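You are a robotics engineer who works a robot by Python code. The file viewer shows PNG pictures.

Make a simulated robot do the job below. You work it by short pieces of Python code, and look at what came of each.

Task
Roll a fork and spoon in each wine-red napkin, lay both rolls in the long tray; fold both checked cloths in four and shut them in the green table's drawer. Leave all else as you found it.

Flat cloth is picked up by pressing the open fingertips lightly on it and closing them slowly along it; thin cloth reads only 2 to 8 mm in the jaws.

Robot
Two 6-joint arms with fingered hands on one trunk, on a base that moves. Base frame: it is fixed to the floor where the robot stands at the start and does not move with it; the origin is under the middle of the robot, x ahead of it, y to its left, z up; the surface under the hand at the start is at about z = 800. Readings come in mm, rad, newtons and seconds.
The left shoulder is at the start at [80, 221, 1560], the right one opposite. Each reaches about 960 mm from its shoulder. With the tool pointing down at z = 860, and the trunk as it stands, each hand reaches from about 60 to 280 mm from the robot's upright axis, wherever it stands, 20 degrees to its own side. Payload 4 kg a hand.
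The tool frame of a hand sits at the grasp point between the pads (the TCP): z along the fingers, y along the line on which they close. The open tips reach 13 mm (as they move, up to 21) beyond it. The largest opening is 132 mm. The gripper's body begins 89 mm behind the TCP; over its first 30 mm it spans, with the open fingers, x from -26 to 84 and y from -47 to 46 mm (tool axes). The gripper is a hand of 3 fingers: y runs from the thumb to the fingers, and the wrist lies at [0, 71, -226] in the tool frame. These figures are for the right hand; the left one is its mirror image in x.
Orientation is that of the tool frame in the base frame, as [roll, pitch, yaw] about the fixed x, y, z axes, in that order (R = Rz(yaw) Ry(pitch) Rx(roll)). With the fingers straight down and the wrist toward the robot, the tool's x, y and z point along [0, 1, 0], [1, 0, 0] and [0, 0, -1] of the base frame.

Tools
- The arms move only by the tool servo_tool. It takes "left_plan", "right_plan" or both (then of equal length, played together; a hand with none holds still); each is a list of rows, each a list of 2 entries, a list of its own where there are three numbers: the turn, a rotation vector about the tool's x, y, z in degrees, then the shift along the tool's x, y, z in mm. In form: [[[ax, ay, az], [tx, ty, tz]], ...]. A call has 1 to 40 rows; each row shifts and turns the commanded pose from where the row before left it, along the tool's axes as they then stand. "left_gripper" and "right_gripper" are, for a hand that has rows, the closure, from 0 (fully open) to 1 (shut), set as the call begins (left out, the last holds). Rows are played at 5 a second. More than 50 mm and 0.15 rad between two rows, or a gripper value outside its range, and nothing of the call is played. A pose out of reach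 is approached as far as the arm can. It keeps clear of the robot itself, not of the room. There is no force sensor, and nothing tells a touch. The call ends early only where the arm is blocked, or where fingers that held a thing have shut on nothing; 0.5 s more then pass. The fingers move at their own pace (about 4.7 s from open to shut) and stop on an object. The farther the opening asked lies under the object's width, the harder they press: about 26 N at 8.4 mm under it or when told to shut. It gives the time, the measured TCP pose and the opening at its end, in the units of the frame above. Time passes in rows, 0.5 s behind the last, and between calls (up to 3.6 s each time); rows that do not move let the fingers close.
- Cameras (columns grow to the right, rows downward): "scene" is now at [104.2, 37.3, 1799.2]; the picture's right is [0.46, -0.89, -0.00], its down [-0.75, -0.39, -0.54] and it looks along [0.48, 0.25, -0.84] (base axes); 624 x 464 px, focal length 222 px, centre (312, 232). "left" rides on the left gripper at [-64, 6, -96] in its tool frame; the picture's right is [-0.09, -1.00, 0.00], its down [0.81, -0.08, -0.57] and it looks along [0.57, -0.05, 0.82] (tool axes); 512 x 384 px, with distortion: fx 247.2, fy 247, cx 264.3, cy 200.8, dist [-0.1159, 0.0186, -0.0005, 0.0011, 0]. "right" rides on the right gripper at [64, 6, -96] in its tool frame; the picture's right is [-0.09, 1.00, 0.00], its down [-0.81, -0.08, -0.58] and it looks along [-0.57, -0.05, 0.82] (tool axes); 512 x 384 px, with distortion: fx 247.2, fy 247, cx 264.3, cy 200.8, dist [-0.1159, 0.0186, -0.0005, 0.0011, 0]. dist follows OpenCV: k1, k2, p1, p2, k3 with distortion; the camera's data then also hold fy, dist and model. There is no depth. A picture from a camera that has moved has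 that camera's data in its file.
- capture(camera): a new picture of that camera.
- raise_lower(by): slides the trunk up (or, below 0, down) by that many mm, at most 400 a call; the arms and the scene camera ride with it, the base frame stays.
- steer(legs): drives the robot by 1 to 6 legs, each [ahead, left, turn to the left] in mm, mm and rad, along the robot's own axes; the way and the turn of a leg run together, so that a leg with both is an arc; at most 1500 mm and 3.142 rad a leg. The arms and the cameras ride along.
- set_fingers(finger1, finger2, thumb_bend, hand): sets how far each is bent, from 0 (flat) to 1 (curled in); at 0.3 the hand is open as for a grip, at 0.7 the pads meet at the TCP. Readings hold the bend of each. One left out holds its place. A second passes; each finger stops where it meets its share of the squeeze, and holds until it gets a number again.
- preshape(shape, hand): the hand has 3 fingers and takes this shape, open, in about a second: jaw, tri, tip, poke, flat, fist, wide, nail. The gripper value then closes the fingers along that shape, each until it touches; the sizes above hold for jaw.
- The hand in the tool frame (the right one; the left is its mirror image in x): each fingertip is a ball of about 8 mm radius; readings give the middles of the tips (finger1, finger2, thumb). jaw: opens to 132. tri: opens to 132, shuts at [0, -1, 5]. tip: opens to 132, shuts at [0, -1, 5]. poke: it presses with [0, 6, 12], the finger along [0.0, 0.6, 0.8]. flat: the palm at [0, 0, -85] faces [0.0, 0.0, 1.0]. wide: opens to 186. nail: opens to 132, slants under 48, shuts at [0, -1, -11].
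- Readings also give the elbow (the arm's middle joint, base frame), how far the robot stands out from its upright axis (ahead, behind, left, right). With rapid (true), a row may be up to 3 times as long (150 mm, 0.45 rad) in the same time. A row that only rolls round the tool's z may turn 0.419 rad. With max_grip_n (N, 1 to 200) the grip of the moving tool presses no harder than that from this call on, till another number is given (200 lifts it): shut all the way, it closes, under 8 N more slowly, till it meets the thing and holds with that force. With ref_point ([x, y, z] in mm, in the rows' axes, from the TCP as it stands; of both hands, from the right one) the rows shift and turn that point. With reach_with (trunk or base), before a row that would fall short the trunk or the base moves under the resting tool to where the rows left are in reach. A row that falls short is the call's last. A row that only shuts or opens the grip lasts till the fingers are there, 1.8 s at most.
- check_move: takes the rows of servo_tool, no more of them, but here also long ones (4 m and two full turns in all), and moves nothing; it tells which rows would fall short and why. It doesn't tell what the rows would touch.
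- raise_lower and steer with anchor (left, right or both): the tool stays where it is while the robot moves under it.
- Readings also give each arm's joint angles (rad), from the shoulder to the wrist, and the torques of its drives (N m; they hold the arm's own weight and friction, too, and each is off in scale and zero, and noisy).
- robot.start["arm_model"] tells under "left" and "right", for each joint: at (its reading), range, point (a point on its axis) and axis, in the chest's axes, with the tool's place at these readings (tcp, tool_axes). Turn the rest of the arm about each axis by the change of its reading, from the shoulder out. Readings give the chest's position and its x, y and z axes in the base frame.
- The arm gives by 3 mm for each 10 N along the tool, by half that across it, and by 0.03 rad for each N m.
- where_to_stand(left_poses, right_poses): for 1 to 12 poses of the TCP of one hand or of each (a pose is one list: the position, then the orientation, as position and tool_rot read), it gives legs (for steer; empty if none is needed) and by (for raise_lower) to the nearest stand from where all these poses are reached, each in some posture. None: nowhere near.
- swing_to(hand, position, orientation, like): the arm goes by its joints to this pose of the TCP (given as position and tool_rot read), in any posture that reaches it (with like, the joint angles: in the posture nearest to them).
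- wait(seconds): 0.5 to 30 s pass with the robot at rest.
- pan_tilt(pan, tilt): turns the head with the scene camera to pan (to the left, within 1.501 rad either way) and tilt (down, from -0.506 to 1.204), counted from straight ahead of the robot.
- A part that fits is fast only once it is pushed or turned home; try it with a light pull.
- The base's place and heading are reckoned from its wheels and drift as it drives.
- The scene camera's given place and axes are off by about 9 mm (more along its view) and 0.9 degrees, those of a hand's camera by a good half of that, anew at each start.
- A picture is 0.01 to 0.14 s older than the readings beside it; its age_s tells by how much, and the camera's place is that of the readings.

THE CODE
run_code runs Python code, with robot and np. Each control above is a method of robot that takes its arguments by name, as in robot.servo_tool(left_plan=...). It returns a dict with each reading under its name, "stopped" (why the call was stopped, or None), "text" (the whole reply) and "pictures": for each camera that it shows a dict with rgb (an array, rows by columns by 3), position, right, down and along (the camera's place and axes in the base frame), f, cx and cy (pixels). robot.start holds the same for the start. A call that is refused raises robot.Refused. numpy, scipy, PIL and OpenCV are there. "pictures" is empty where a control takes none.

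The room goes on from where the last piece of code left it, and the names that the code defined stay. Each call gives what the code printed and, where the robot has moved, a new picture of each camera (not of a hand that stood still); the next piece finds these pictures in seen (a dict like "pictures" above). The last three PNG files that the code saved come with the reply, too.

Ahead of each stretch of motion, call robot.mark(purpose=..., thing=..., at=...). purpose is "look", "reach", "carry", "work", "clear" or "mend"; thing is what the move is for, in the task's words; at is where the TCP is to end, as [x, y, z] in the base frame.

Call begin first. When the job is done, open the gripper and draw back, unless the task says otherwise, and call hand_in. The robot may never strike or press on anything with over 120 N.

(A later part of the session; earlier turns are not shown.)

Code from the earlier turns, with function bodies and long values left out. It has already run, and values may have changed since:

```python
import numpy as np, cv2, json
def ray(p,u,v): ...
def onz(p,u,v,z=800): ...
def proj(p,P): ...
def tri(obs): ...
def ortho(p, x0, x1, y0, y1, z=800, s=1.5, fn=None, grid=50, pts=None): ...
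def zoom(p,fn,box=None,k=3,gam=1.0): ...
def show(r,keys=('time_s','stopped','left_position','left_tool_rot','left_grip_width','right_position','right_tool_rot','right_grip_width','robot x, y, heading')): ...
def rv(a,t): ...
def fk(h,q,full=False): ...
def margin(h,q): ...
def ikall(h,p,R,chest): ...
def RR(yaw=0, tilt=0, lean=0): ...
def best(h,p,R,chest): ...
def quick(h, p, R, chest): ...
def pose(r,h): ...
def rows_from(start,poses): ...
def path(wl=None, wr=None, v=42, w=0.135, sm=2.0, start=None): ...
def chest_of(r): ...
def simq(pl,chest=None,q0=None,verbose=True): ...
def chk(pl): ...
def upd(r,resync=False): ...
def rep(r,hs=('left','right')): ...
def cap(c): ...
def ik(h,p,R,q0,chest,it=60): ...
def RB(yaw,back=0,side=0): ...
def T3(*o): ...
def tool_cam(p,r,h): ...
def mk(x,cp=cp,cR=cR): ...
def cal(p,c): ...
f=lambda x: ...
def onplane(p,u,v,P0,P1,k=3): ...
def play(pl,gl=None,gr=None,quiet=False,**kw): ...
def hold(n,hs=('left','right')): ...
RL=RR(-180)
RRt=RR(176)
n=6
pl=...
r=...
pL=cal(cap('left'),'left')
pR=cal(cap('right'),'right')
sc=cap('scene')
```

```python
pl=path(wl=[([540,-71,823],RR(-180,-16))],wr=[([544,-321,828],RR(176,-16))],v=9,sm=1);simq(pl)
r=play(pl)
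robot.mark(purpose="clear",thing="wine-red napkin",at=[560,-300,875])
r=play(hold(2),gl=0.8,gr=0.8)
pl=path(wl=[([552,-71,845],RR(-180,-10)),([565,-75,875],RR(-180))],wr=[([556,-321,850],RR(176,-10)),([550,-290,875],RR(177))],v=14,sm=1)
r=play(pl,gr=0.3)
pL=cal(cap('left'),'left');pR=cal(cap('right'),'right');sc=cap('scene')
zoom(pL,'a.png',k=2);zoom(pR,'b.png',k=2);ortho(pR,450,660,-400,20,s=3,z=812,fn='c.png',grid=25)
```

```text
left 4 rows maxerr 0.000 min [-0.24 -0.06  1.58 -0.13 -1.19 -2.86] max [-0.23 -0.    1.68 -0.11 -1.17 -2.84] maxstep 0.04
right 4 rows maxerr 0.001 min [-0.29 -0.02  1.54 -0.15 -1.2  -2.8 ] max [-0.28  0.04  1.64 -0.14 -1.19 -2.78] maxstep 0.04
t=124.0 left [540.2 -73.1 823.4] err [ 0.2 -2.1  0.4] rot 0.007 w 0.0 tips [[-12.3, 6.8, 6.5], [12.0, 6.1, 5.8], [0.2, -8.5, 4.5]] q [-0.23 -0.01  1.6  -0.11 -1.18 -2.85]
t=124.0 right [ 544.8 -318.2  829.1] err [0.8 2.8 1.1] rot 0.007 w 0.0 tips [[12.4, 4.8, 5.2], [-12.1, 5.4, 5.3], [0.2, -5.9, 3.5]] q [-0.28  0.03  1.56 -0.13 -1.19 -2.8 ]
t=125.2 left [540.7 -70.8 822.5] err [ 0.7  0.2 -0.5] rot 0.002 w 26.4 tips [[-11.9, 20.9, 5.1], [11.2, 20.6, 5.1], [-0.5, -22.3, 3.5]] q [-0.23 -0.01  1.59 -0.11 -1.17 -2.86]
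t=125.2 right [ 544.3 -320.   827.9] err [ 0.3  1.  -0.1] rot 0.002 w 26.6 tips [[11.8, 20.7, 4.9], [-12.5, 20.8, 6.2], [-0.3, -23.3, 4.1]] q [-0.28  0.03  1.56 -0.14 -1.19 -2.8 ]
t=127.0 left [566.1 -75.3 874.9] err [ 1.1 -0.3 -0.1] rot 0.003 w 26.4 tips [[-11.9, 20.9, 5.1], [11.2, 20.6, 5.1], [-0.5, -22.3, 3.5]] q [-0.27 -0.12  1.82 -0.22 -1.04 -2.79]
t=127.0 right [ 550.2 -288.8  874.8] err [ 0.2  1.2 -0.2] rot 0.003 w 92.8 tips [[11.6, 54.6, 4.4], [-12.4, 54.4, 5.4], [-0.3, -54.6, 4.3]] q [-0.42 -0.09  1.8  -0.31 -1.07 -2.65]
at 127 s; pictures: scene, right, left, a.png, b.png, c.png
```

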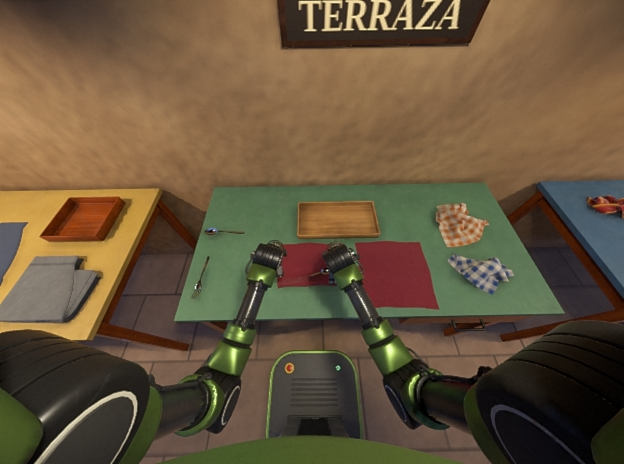

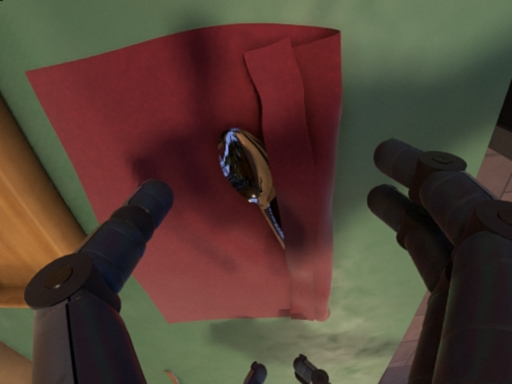

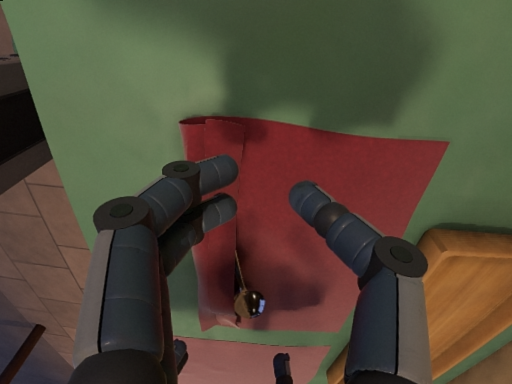

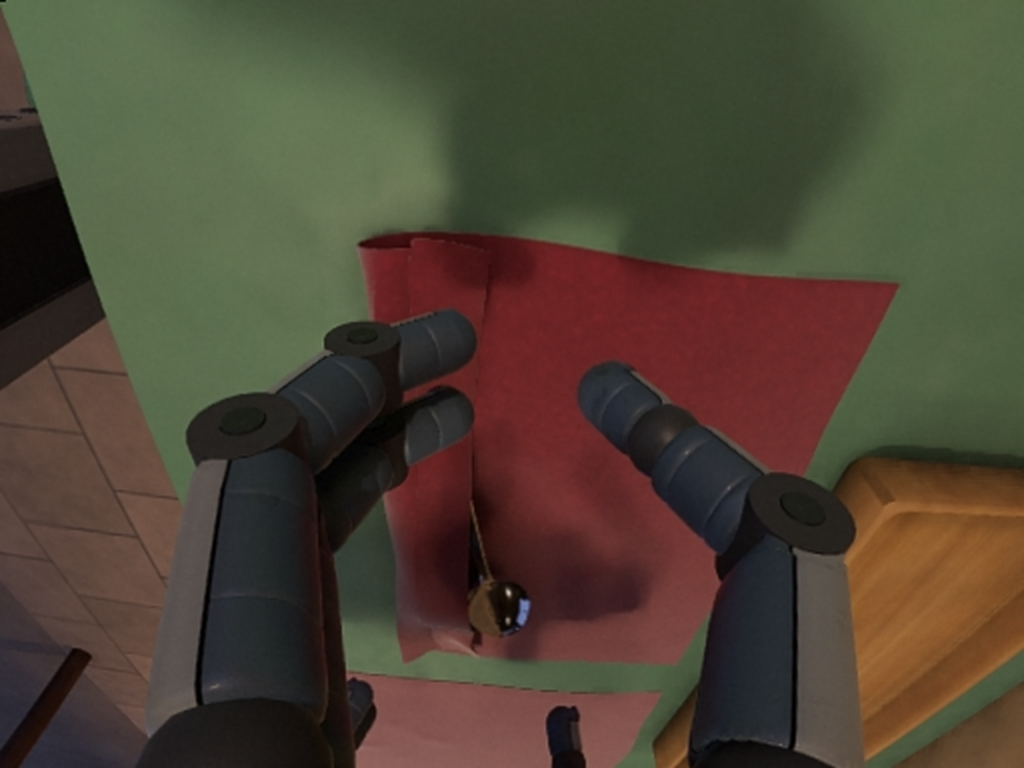

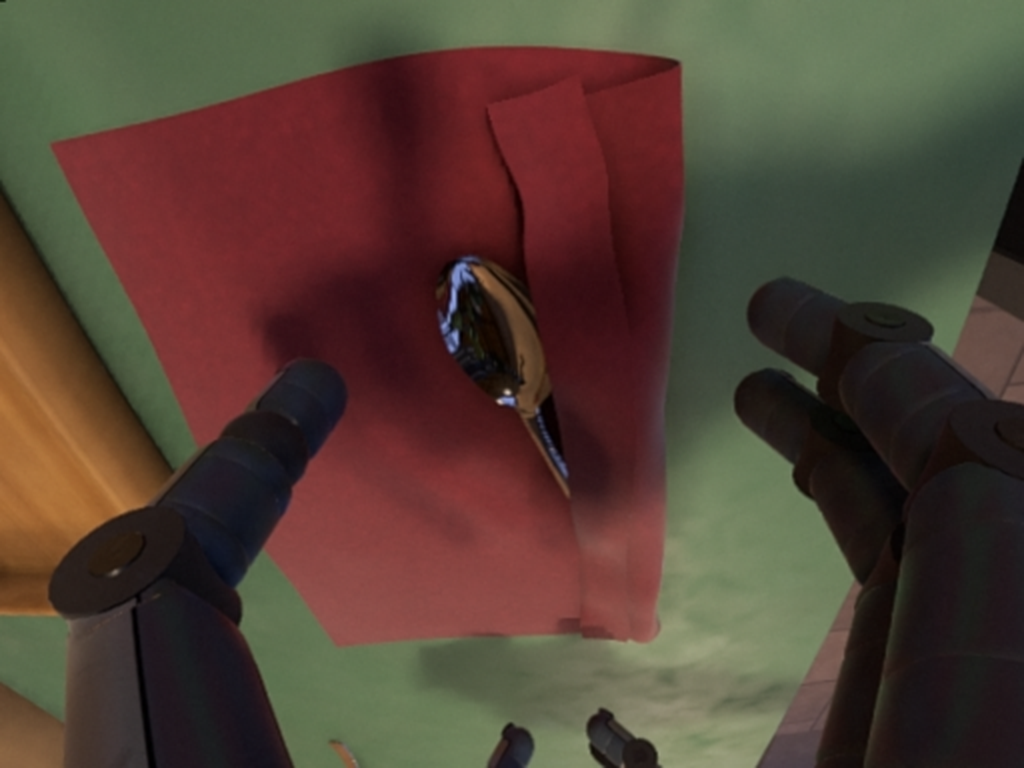

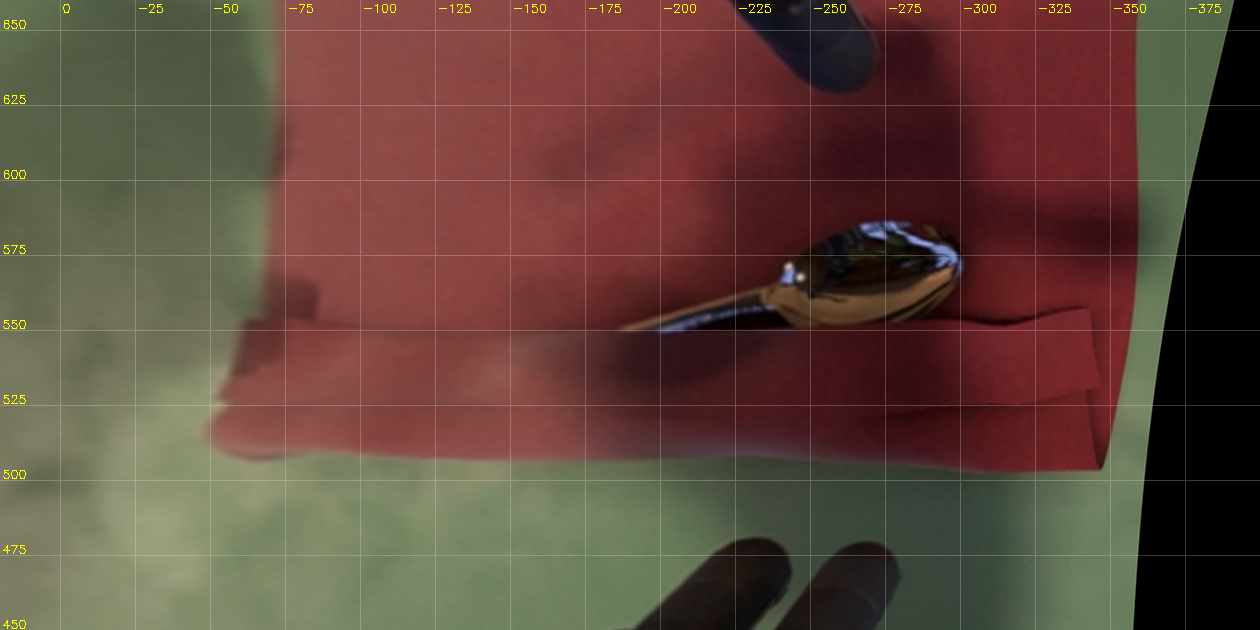

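```python
R=RR(178)
robot.mark(purpose="work",thing="spoon and fork in the napkin",at=[527,-262,818])
r=play(path(wr=[([549,-262,840],R),([549,-262,818],R,10)],v=20,sm=1))
n=10
r=play({'right':[(np.array([549-25*min(1,(i+1)/8.5),-262,818]),R) for i in range(n)]},gr=0.69,max_grip_n=10)
pR=cal(cap('right'),'right');pL=cal(cap('left'),'left');zoom(pR,'a.png',k=2);zoom(pL,'b.png',k=4,box=(128,160,384,384))
```

```text
t=129.0 right [ 549.3 -260.7  817.8] err [ 0.3  1.3 -0.2] rot 0.004 w 92.8 tips [[11.6, 54.6, 4.4], [-12.4, 54.4, 5.4], [-0.3, -54.6, 4.3]] q [-0.49 -0.05  1.59 -0.38 -0.94 -2.52]
t=131.5 right [ 524.3 -260.6  817.9] err [ 0.3  1.4 -0.1] rot 0.004 w 41.1 tips [[12.2, 28.0, 5.2], [-12.0, 27.9, 4.8], [-0.5, -30.2, 3.7]] q [-0.52 -0.11  1.65 -0.4  -0.95 -2.48]
at 132 s; pictures: scene, right, a.png, b.png
```

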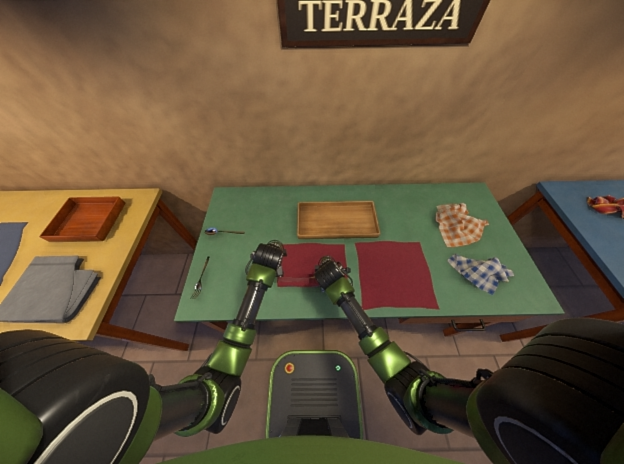

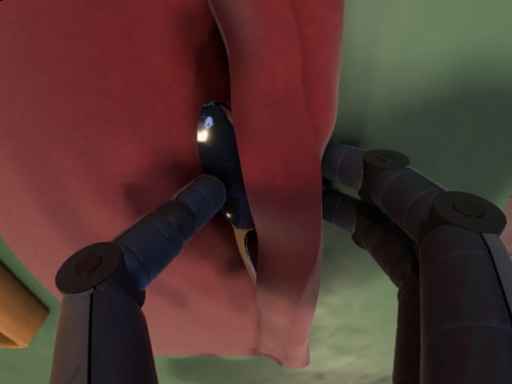

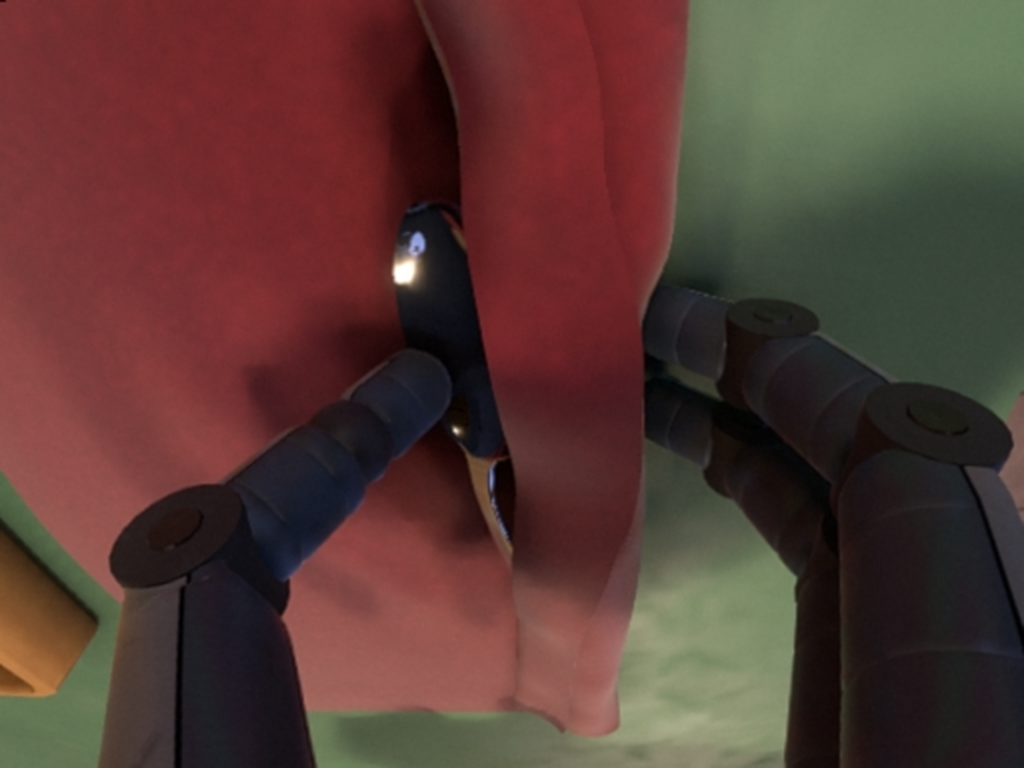

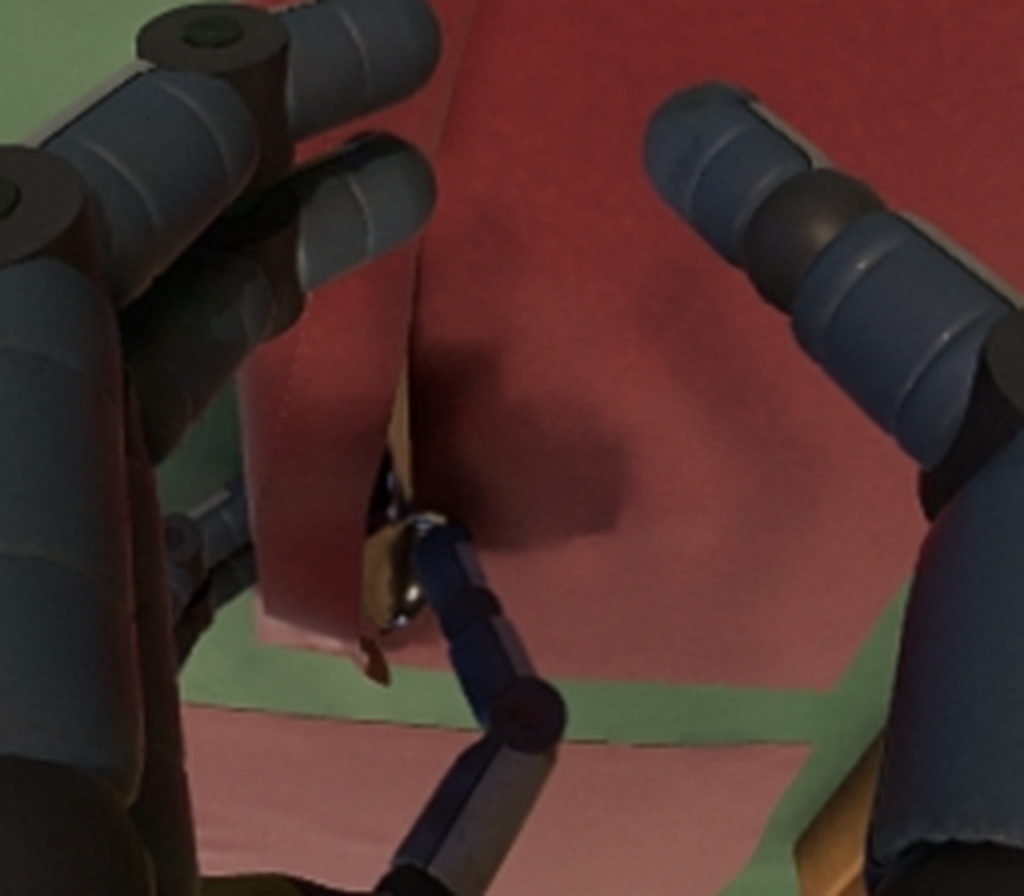

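```python
robot.mark(purpose="reach",thing="wine-red napkin",at=[681,-330,850])
r=play(hold(2,['right']),gr=0.58)
r=play(path(wr=[([526,-262,862],RR(178))],v=22,sm=1))
pl=path(wl=[([630,-80,868],RR(-180)),([688,-84,848],RR(-180))],wr=[([610,-300,872],RR(177)),([680,-331,848],RR(176))],v=24);simq(pl)
if chk(pl):
    r=play(pl,gl=0.81,gr=0.81)
    pL=cal(cap('left'),'left');pR=cal(cap('right'),'right');sc=cap('scene')
    ortho(pL,470,780,-400,20,s=3,z=802,fn='a.png',grid=25);ortho(pR,470,780,-400,20,s=3,z=802,fn='b.png',grid=25)
```

```text
t=132.6 right [ 524.4 -260.6  817.9] err [ 0.4  1.4 -0.1] rot 0.004 w 54.6 tips [[12.1, 35.7, 4.6], [-11.5, 35.9, 4.9], [-0.2, -36.9, 4.1]] q [-0.52 -0.11  1.65 -0.4  -0.95 -2.48]
t=133.9 right [ 526.1 -260.9  861.5] err [ 0.1  1.1 -0.5] rot 0.004 w 54.6 tips [[12.1, 35.7, 4.6], [-11.5, 35.9, 4.9], [-0.4, -35.7, 4.1]] q [-0.52 -0.12  1.78 -0.37 -1.07 -2.54]
left 10 rows maxerr 0.001 min [-0.26 -0.1   1.34 -0.22 -1.03 -2.83] max [-0.21  0.22  1.79 -0.19 -0.89 -2.8 ] maxstep 0.07
right 10 rows maxerr 0.001 min [-0.5  -0.1   1.33 -0.36 -1.06 -2.8 ] max [-0.23  0.23  1.77 -0.22 -0.89 -2.56] maxstep 0.08
check: every row is in reach
t=136.4 left [688.7 -84.  847.9] err [ 0.7  0.  -0.1] rot 0.003 w 24.6 tips [[-11.9, 20.0, 5.4], [12.2, 20.0, 5.1], [0.4, -20.4, 4.3]] q [-0.21  0.21  1.36 -0.19 -0.9  -2.83]
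t=136.4 right [ 680.3 -330.   847.9] err [ 0.3  1.  -0.1] rot 0.003 w 24.2 tips [[11.6, 19.7, 4.8], [-11.9, 19.5, 5.2], [-0.3, -22.5, 3.7]] q [-0.23  0.22  1.35 -0.21 -0.9  -2.8 ]
at 136 s; pictures: scene, right, left, a.png, b.png
```

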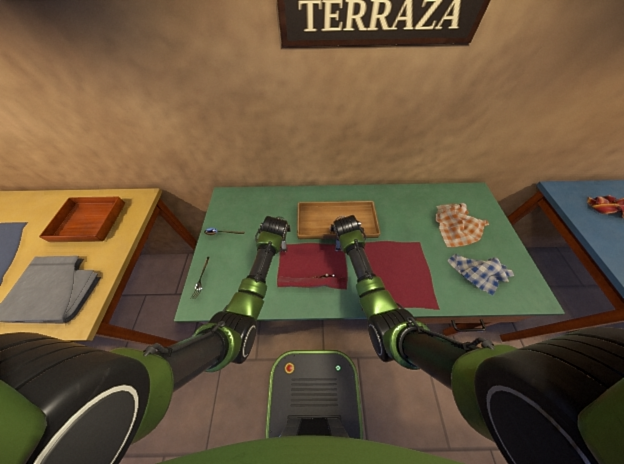

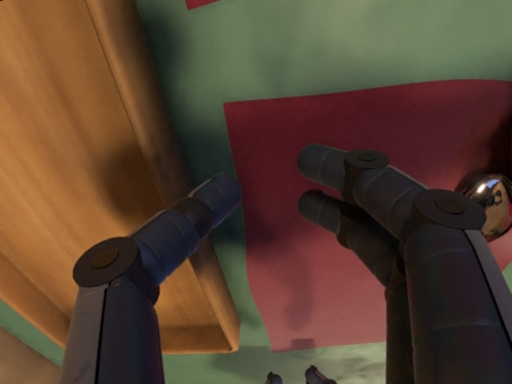

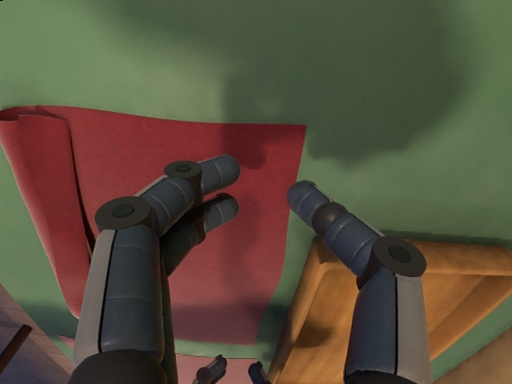

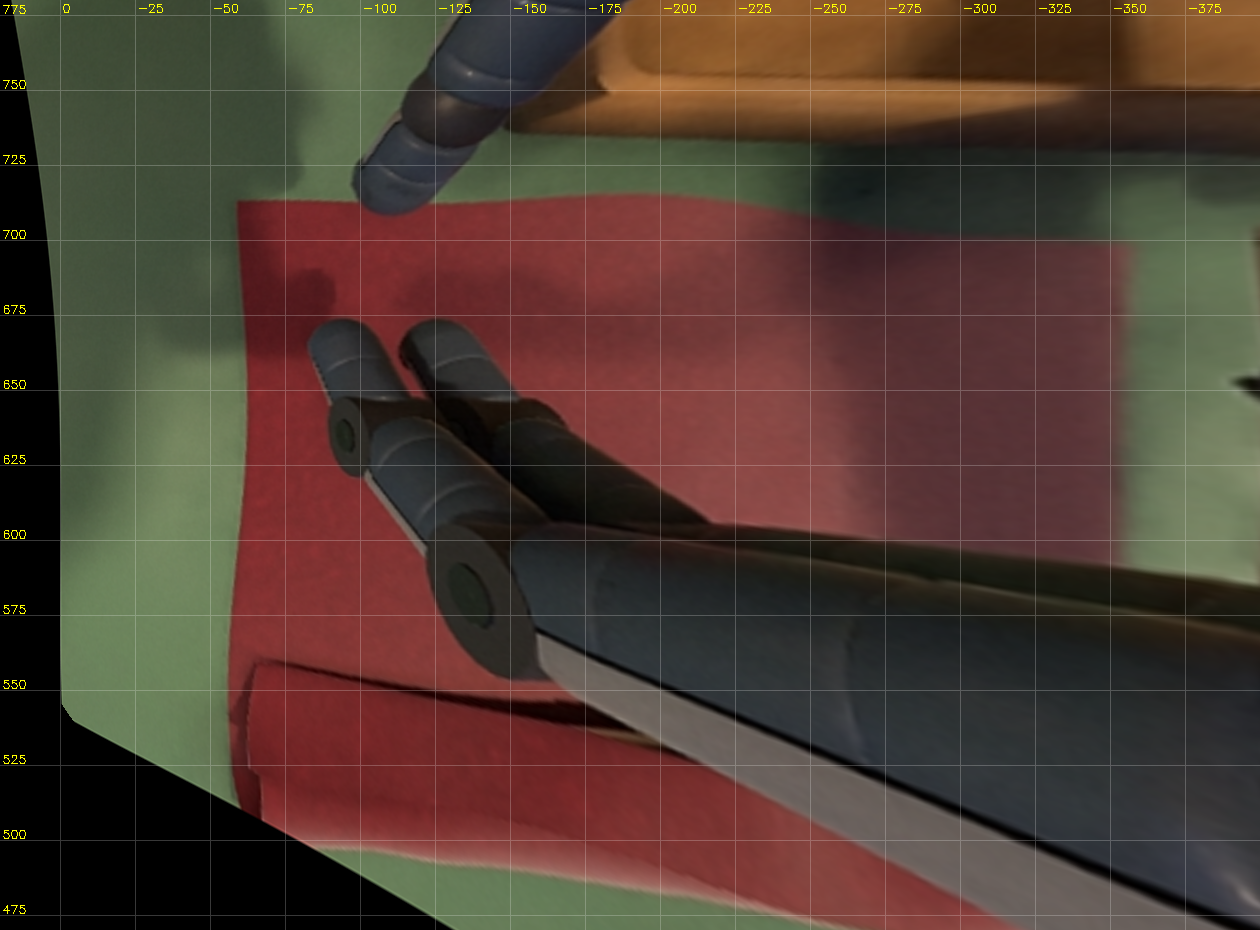

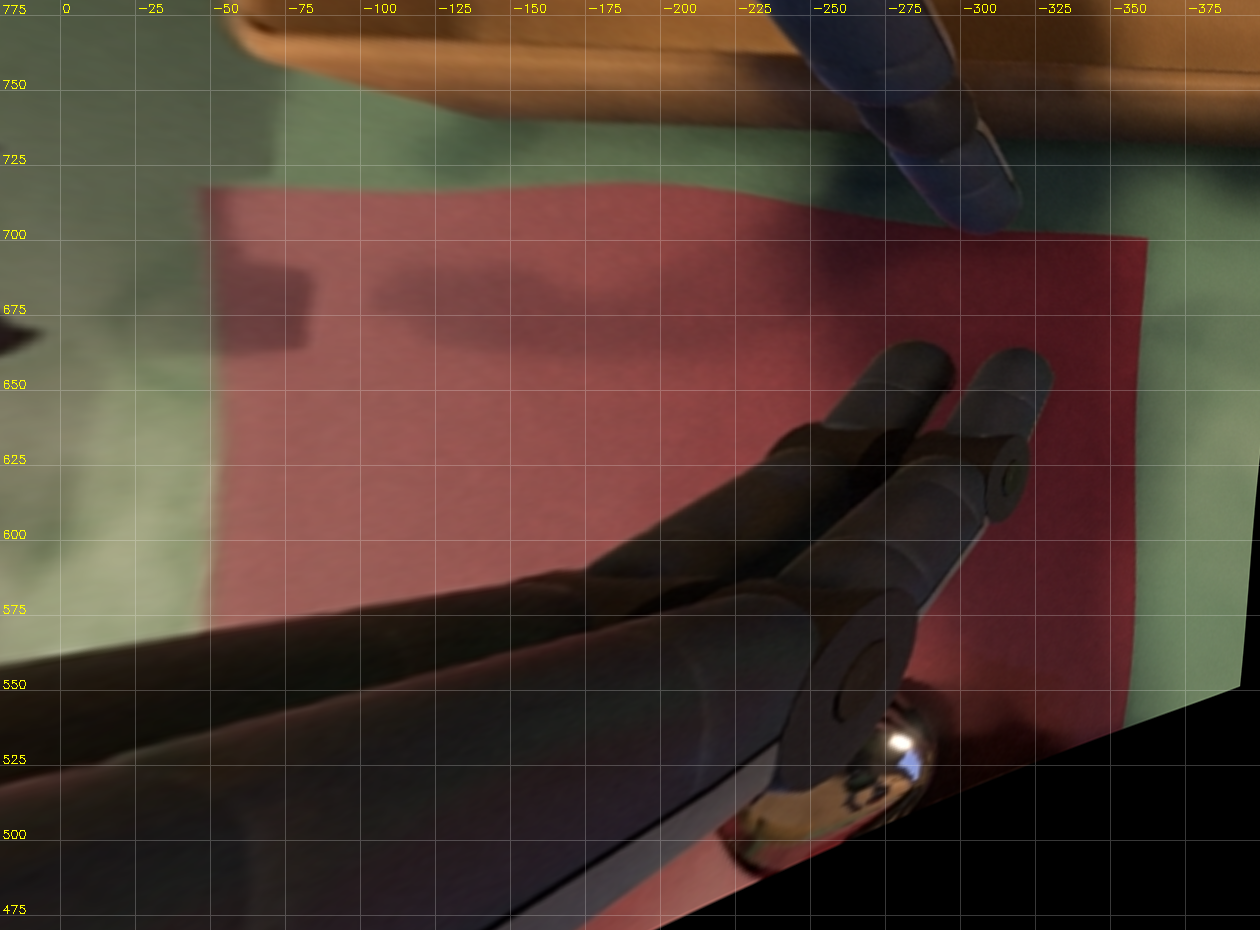

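```python
def pinch(L=None,Rr=None,w=24.5,keep='fingers',z=813,force=18,vdown=16):
    # L,Rr: (x,y,R) TCP over the spot; keep: which side stays still while closing
    A={h:a for h,a in(('left',L),('right',Rr)) if a}
    r=play(path(**{'w'+h[0]:[([a[0],a[1],z+14],a[2]),([a[0],a[1],z],a[2],7)] for h,a in A.items()},v=vdown,sm=1))
    d=(w+2)/2*{'fingers':1,'thumb':-1,'none':0}[keep];m=max(1,(w+2)/5.6);n=int(m)+2
    pl={h:[(np.array([a[0],a[1],z])+a[2][:,1]*d*min(1,(i+1)/m),a[2]) for i in range(n)] for h,a in A.items()}
    return play(pl,gl=1 if L else None,gr=1 if Rr else None,max_grip_n=force)
robot.mark(purpose="reach",thing="wine-red napkin",at=[675,-334,814])
r=pinch((688.5,-87,RR(-180)),(675.5,-335,RR(176)))
zoom(cap('left'),'a.png',k=2);zoom(cap('right'),'b.png',k=2)
```

```text
t=137.8 left [688.9 -87.3 814.8] err [ 0.4 -0.3  1.8] rot 0.003 w 24.6 tips [[-11.9, 20.0, 5.4], [12.2, 20.0, 5.1], [0.4, -20.4, 4.3]] q [-0.21  0.23  1.23 -0.22 -0.79 -2.79]
t=137.8 right [ 676.1 -333.9  814.9] err [0.6 1.1 1.9] rot 0.003 w 24.4 tips [[11.6, 19.7, 4.8], [-11.9, 19.5, 5.2], [-0.3, -22.5, 3.7]] q [-0.22  0.22  1.25 -0.23 -0.8  -2.78]
t=139.6 left [676.7 -87.5 814.9] err [ 1.45 -0.5   1.9 ] rot 0.006 w 0.0 tips [[-11.8, 2.0, 5.4], [11.9, 0.5, 5.7], [-0.5, -3.2, 4.2]] q [-0.22  0.2   1.28 -0.22 -0.81 -2.79]
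t=139.6 right [ 663.9 -332.1  815.7] err [1.62 1.98 2.7 ] rot 0.004 w 0.0 tips [[12.6, 4.6, 6.3], [-12.1, 3.3, 5.9], [0.3, -6.9, 4.4]] q [-0.23  0.19  1.3  -0.23 -0.81 -2.77]
at 140 s; pictures: scene, right, left, a.png, b.png
```

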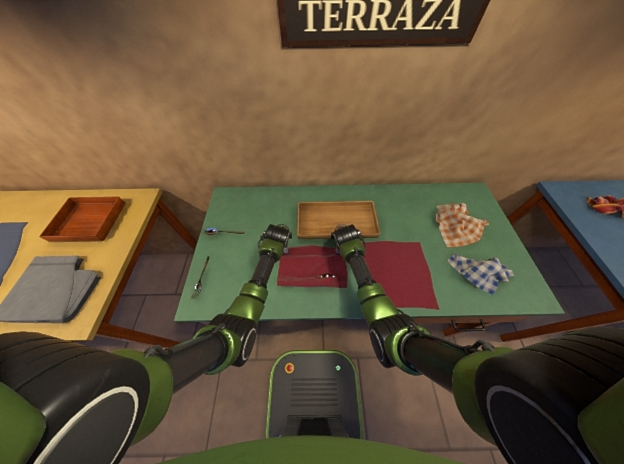

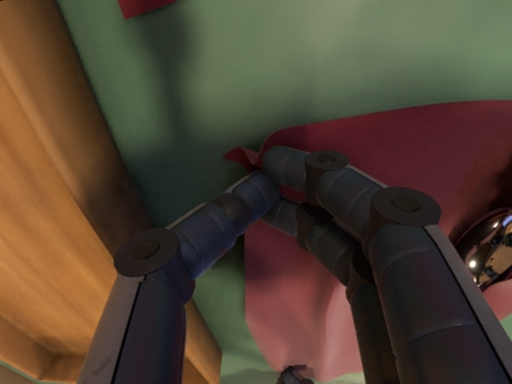

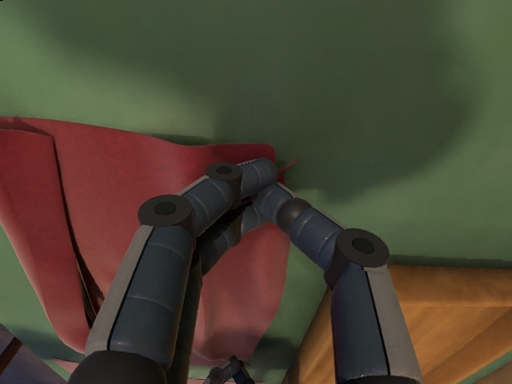

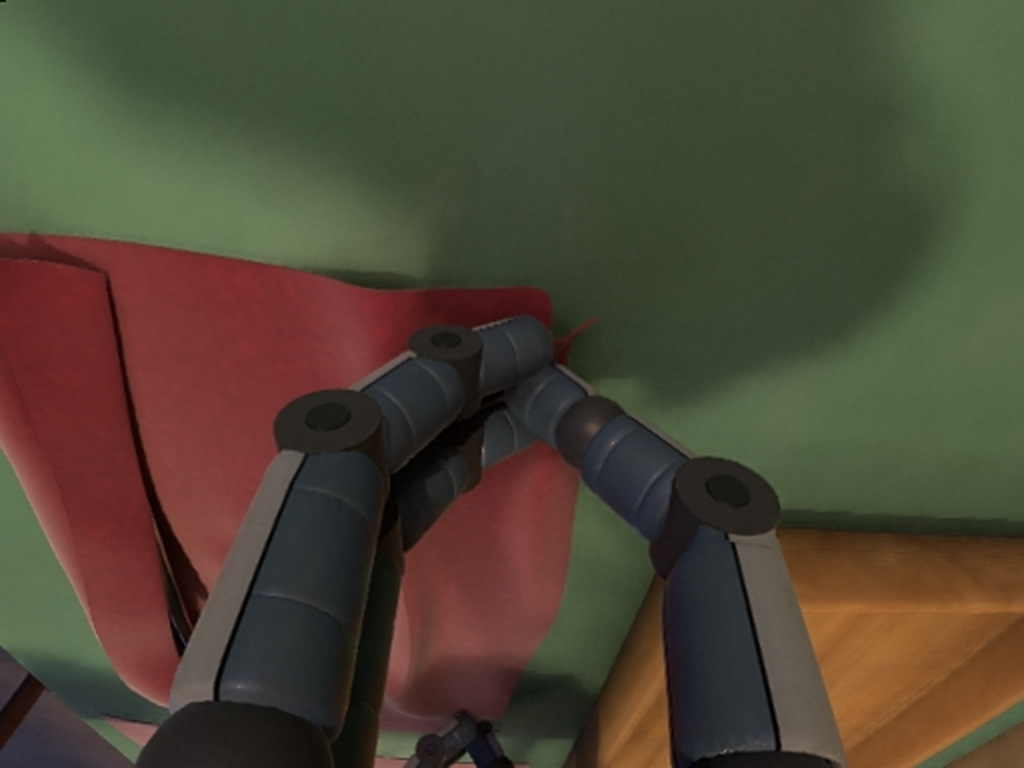

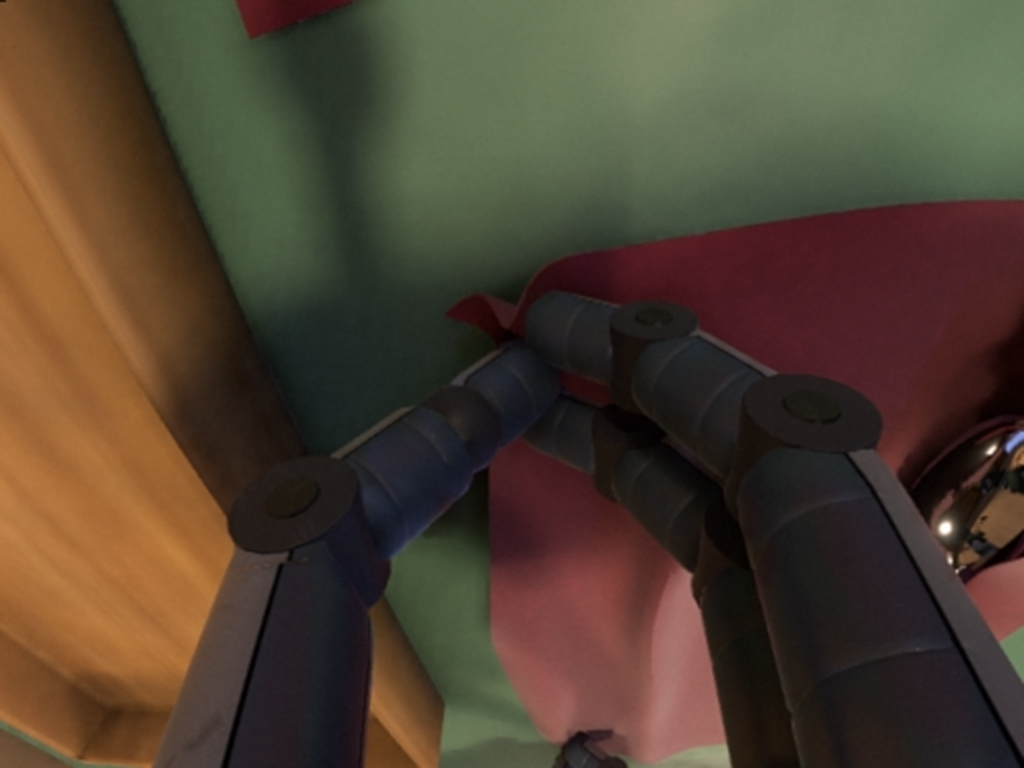

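```python
robot.mark(purpose="work",thing="wine-red napkin",at=[660,-333,838])
r=play(path(wl=[([672,-87,838],RR(-180))],wr=[([660,-333,838],RR(176))],v=10,sm=1))
zoom(cap('left'),'a.png',k=2);zoom(cap('right'),'b.png',k=2)
```

```text
t=141.1 left [672.4 -87.1 837.3] err [ 0.4 -0.1 -0.7] rot 0.004 w 0.0 tips [[-12.5, 4.1, 4.6], [12.5, 4.1, 5.8], [0.5, -5.3, 4.2]] q [-0.22  0.17  1.38 -0.21 -0.88 -2.81]
t=141.1 right [ 660.5 -332.   837.2] err [ 0.5  1.  -0.8] rot 0.003 w 0.0 tips [[12.6, 4.6, 6.3], [-11.6, 0.7, 4.6], [0.3, -2.6, 4.5]] q [-0.23  0.17  1.39 -0.22 -0.89 -2.79]
at 142 s; pictures: scene, right, left, a.png, b.png
```

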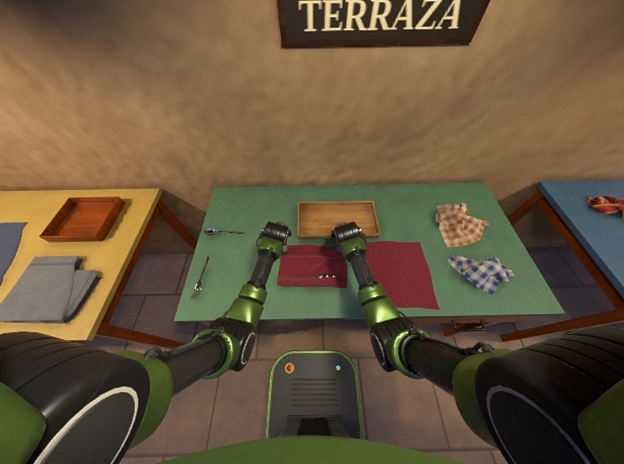

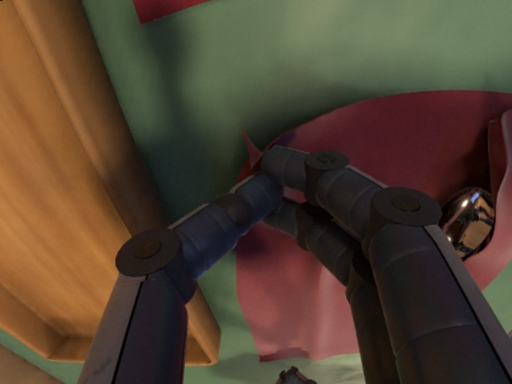

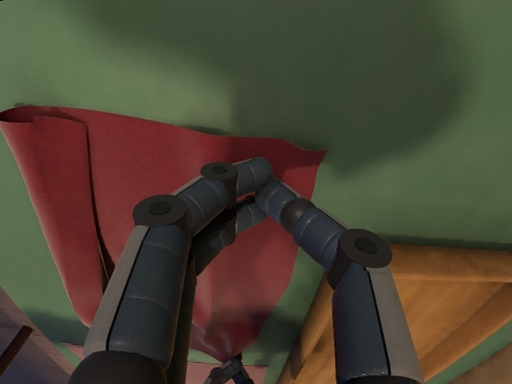

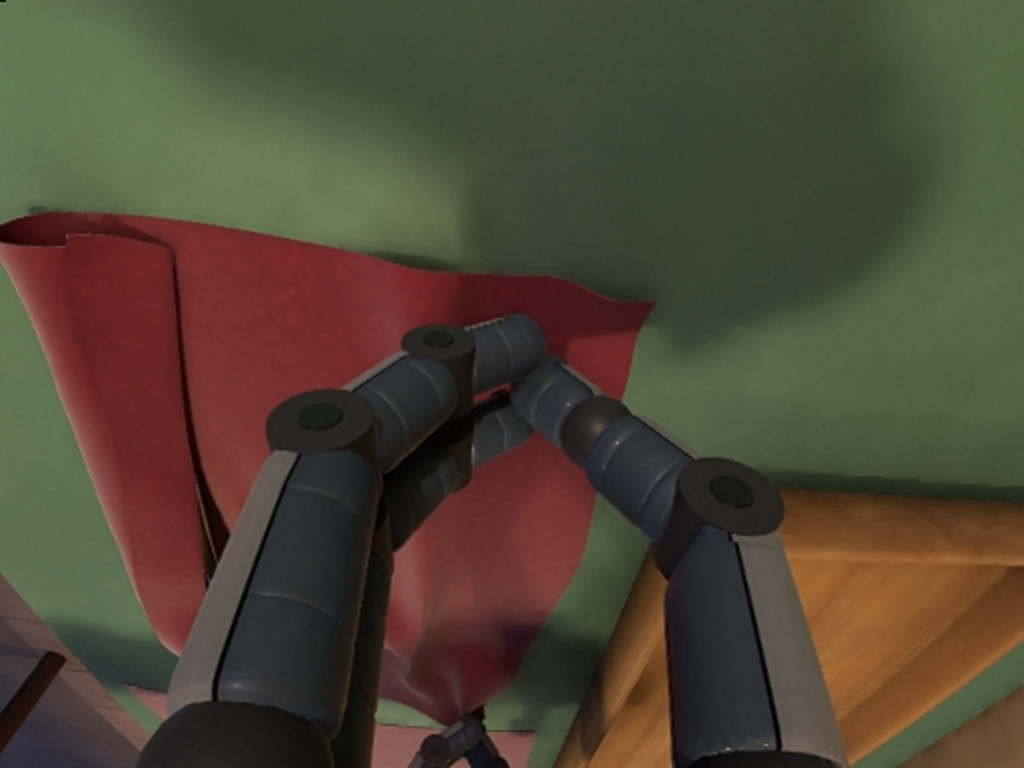

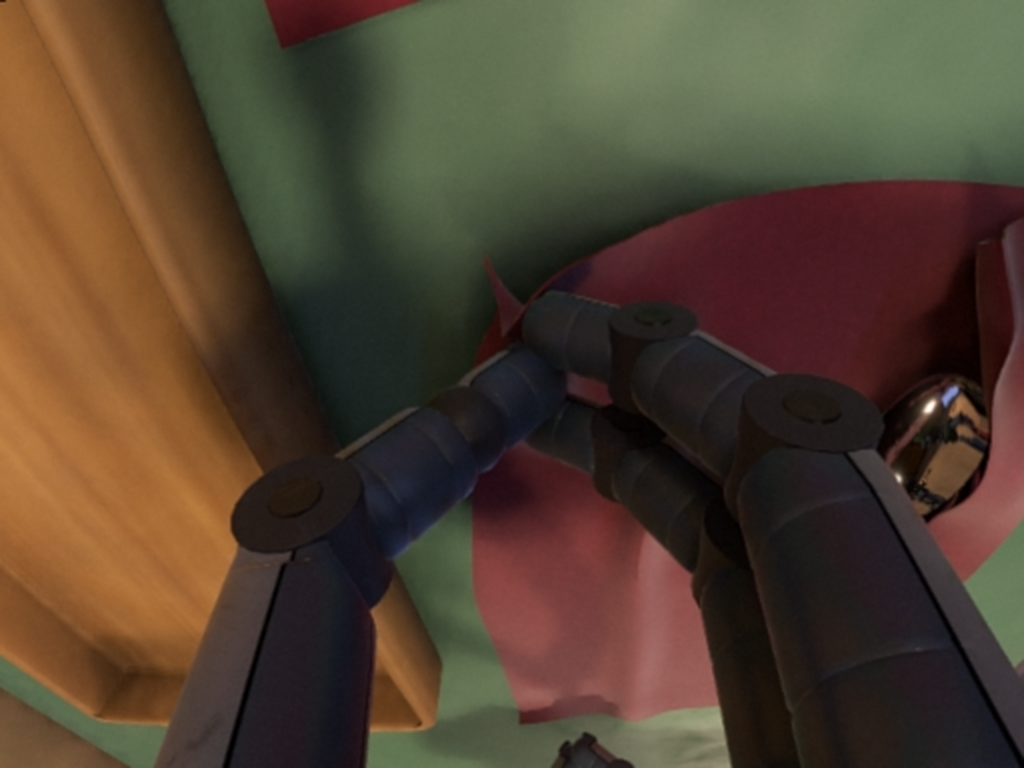

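```python
pL=cal(cap('left'),'left')
c1=onz(pL,655/2,302/2,803);c2=onz(pL,607/2,460/2,802);c3=onz(pL,630/2,385/2,802);print(c1,c2,c3)
xe=c3[0]
robot.mark(purpose="mend",thing="wine-red napkin",at=[xe-31,-90,814])
r=play(path(wl=[([xe-31,-90,833],RR(-180))],v=3,sm=1),gl=0.745)
r=pinch((xe-31,-90,RR(-180)),None,w=33,z=812.5)
zoom(cap('left'),'a.png',k=2)
```

```text
[710.24 -73.1  803.  ] [ 707.27 -137.52  802.  ] [ 708.98 -103.71  802.  ]
t=144.7 left [678.5 -90.3 832.7] err [ 0.52 -0.3  -0.3 ] rot 0.004 w 33.0 tips [[-11.6, 25.2, 4.8], [12.1, 24.6, 5.7], [0.0, -26.0, 3.4]] q [-0.23  0.19  1.34 -0.22 -0.86 -2.8 ]
t=146.0 left [678.8 -90.6 814.5] err [ 0.82 -0.6   2.  ] rot 0.003 w 33.4 tips [[-11.6, 25.2, 4.8], [12.3, 25.1, 4.9], [0.0, -26.0, 3.4]] q [-0.23  0.21  1.27 -0.23 -0.81 -2.78]
t=148.1 left [664.  -90.6 815.8] err [ 3.52 -0.6   3.3 ] rot 0.006 w 0.0 tips [[-11.5, 8.5, 6.5], [11.5, 6.1, 5.5], [0.3, -8.8, 5.6]] q [-0.24  0.16  1.33 -0.23 -0.82 -2.77]
at 148 s; pictures: scene, left, a.png
```

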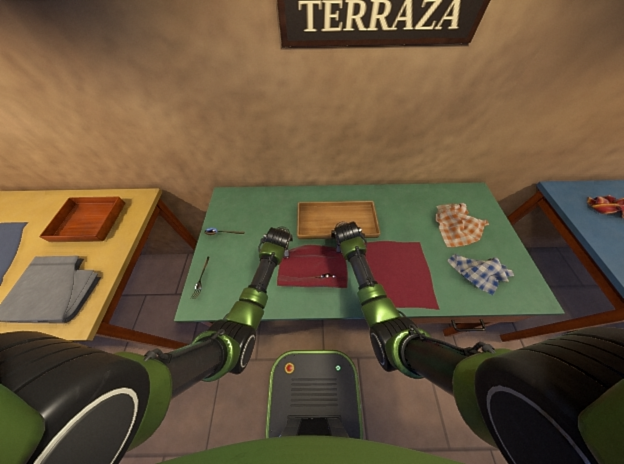

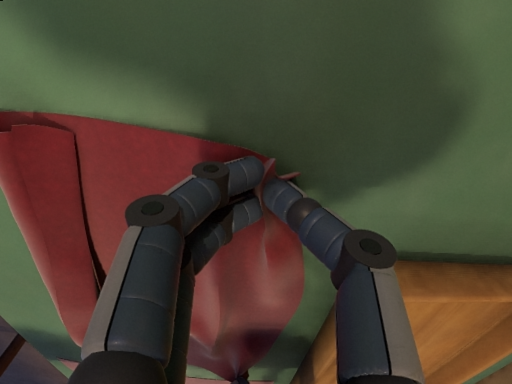

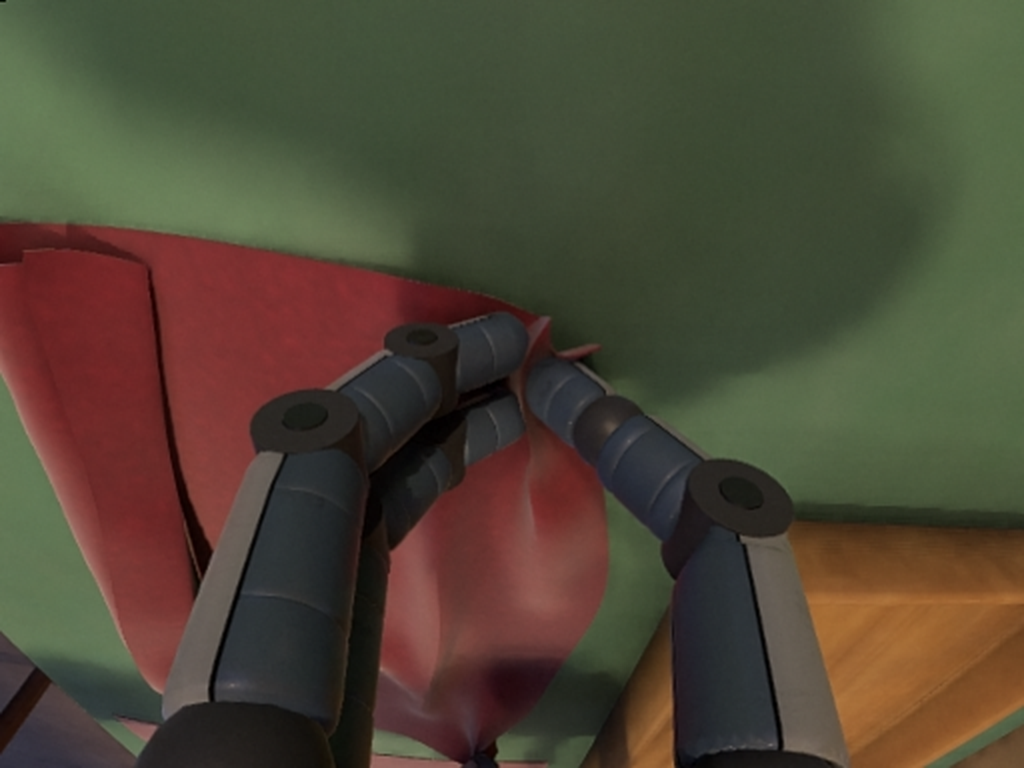

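```python
robot.mark(purpose="work",thing="wine-red napkin",at=[462,-326,830])
th=np.radians([20,45,70,95,120,145,165])
wl=[([556+101*np.cos(t),-90+20*min(1,t/2.2),812+90*np.sin(t)],RR(-180,5*t/2.9)) for t in th]
wr=[([556+104*np.cos(t),-333+6*t/2.9,815+92*np.sin(t)],RR(176,5*t/2.9)) for t in th]
wr[0]=([655,-333,846],RR(176))
pl=path(wl=wl,wr=wr,v=17,sm=2);simq(pl)
if chk(pl):
    r=play(pl)
    zoom(cap('left'),'a.png',k=2);zoom(cap('right'),'b.png',k=2);ortho(cap('scene'),380,700,-400,20,s=3,z=810,fn='c.png',grid=25)
```

```text
left 19 rows maxerr 0.001 min [-0.41 -0.42  1.33 -0.42 -1.06 -2.81] max [-0.24  0.16  2.   -0.21 -0.82 -2.52] maxstep 0.08
right 19 rows maxerr 0.000 min [-0.46 -0.39  1.38 -0.46 -1.08 -2.8 ] max [-0.23  0.17  1.99 -0.22 -0.86 -2.47] maxstep 0.08
check: every row is in reach
t=152.4 left [458.7 -70.  835.3] err [0.26 0.   0.01] rot 0.002 w 0.0 tips [[-11.9, 6.0, 3.9], [12.7, 5.1, 5.4], [-0.2, -6.0, 4.7]] q [-0.42 -0.42  1.93 -0.43 -0.83 -2.51]
t=152.4 right [ 456. -326.  839.] err [0.46 1.04 0.19] rot 0.003 w 0.0 tips [[12.6, 4.6, 6.3], [-11.6, 0.7, 4.6], [0.3, -2.6, 4.5]] q [-0.46 -0.39  1.93 -0.46 -0.87 -2.47]
at 152 s; pictures: scene, right, left, a.png, b.png, c.png
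```

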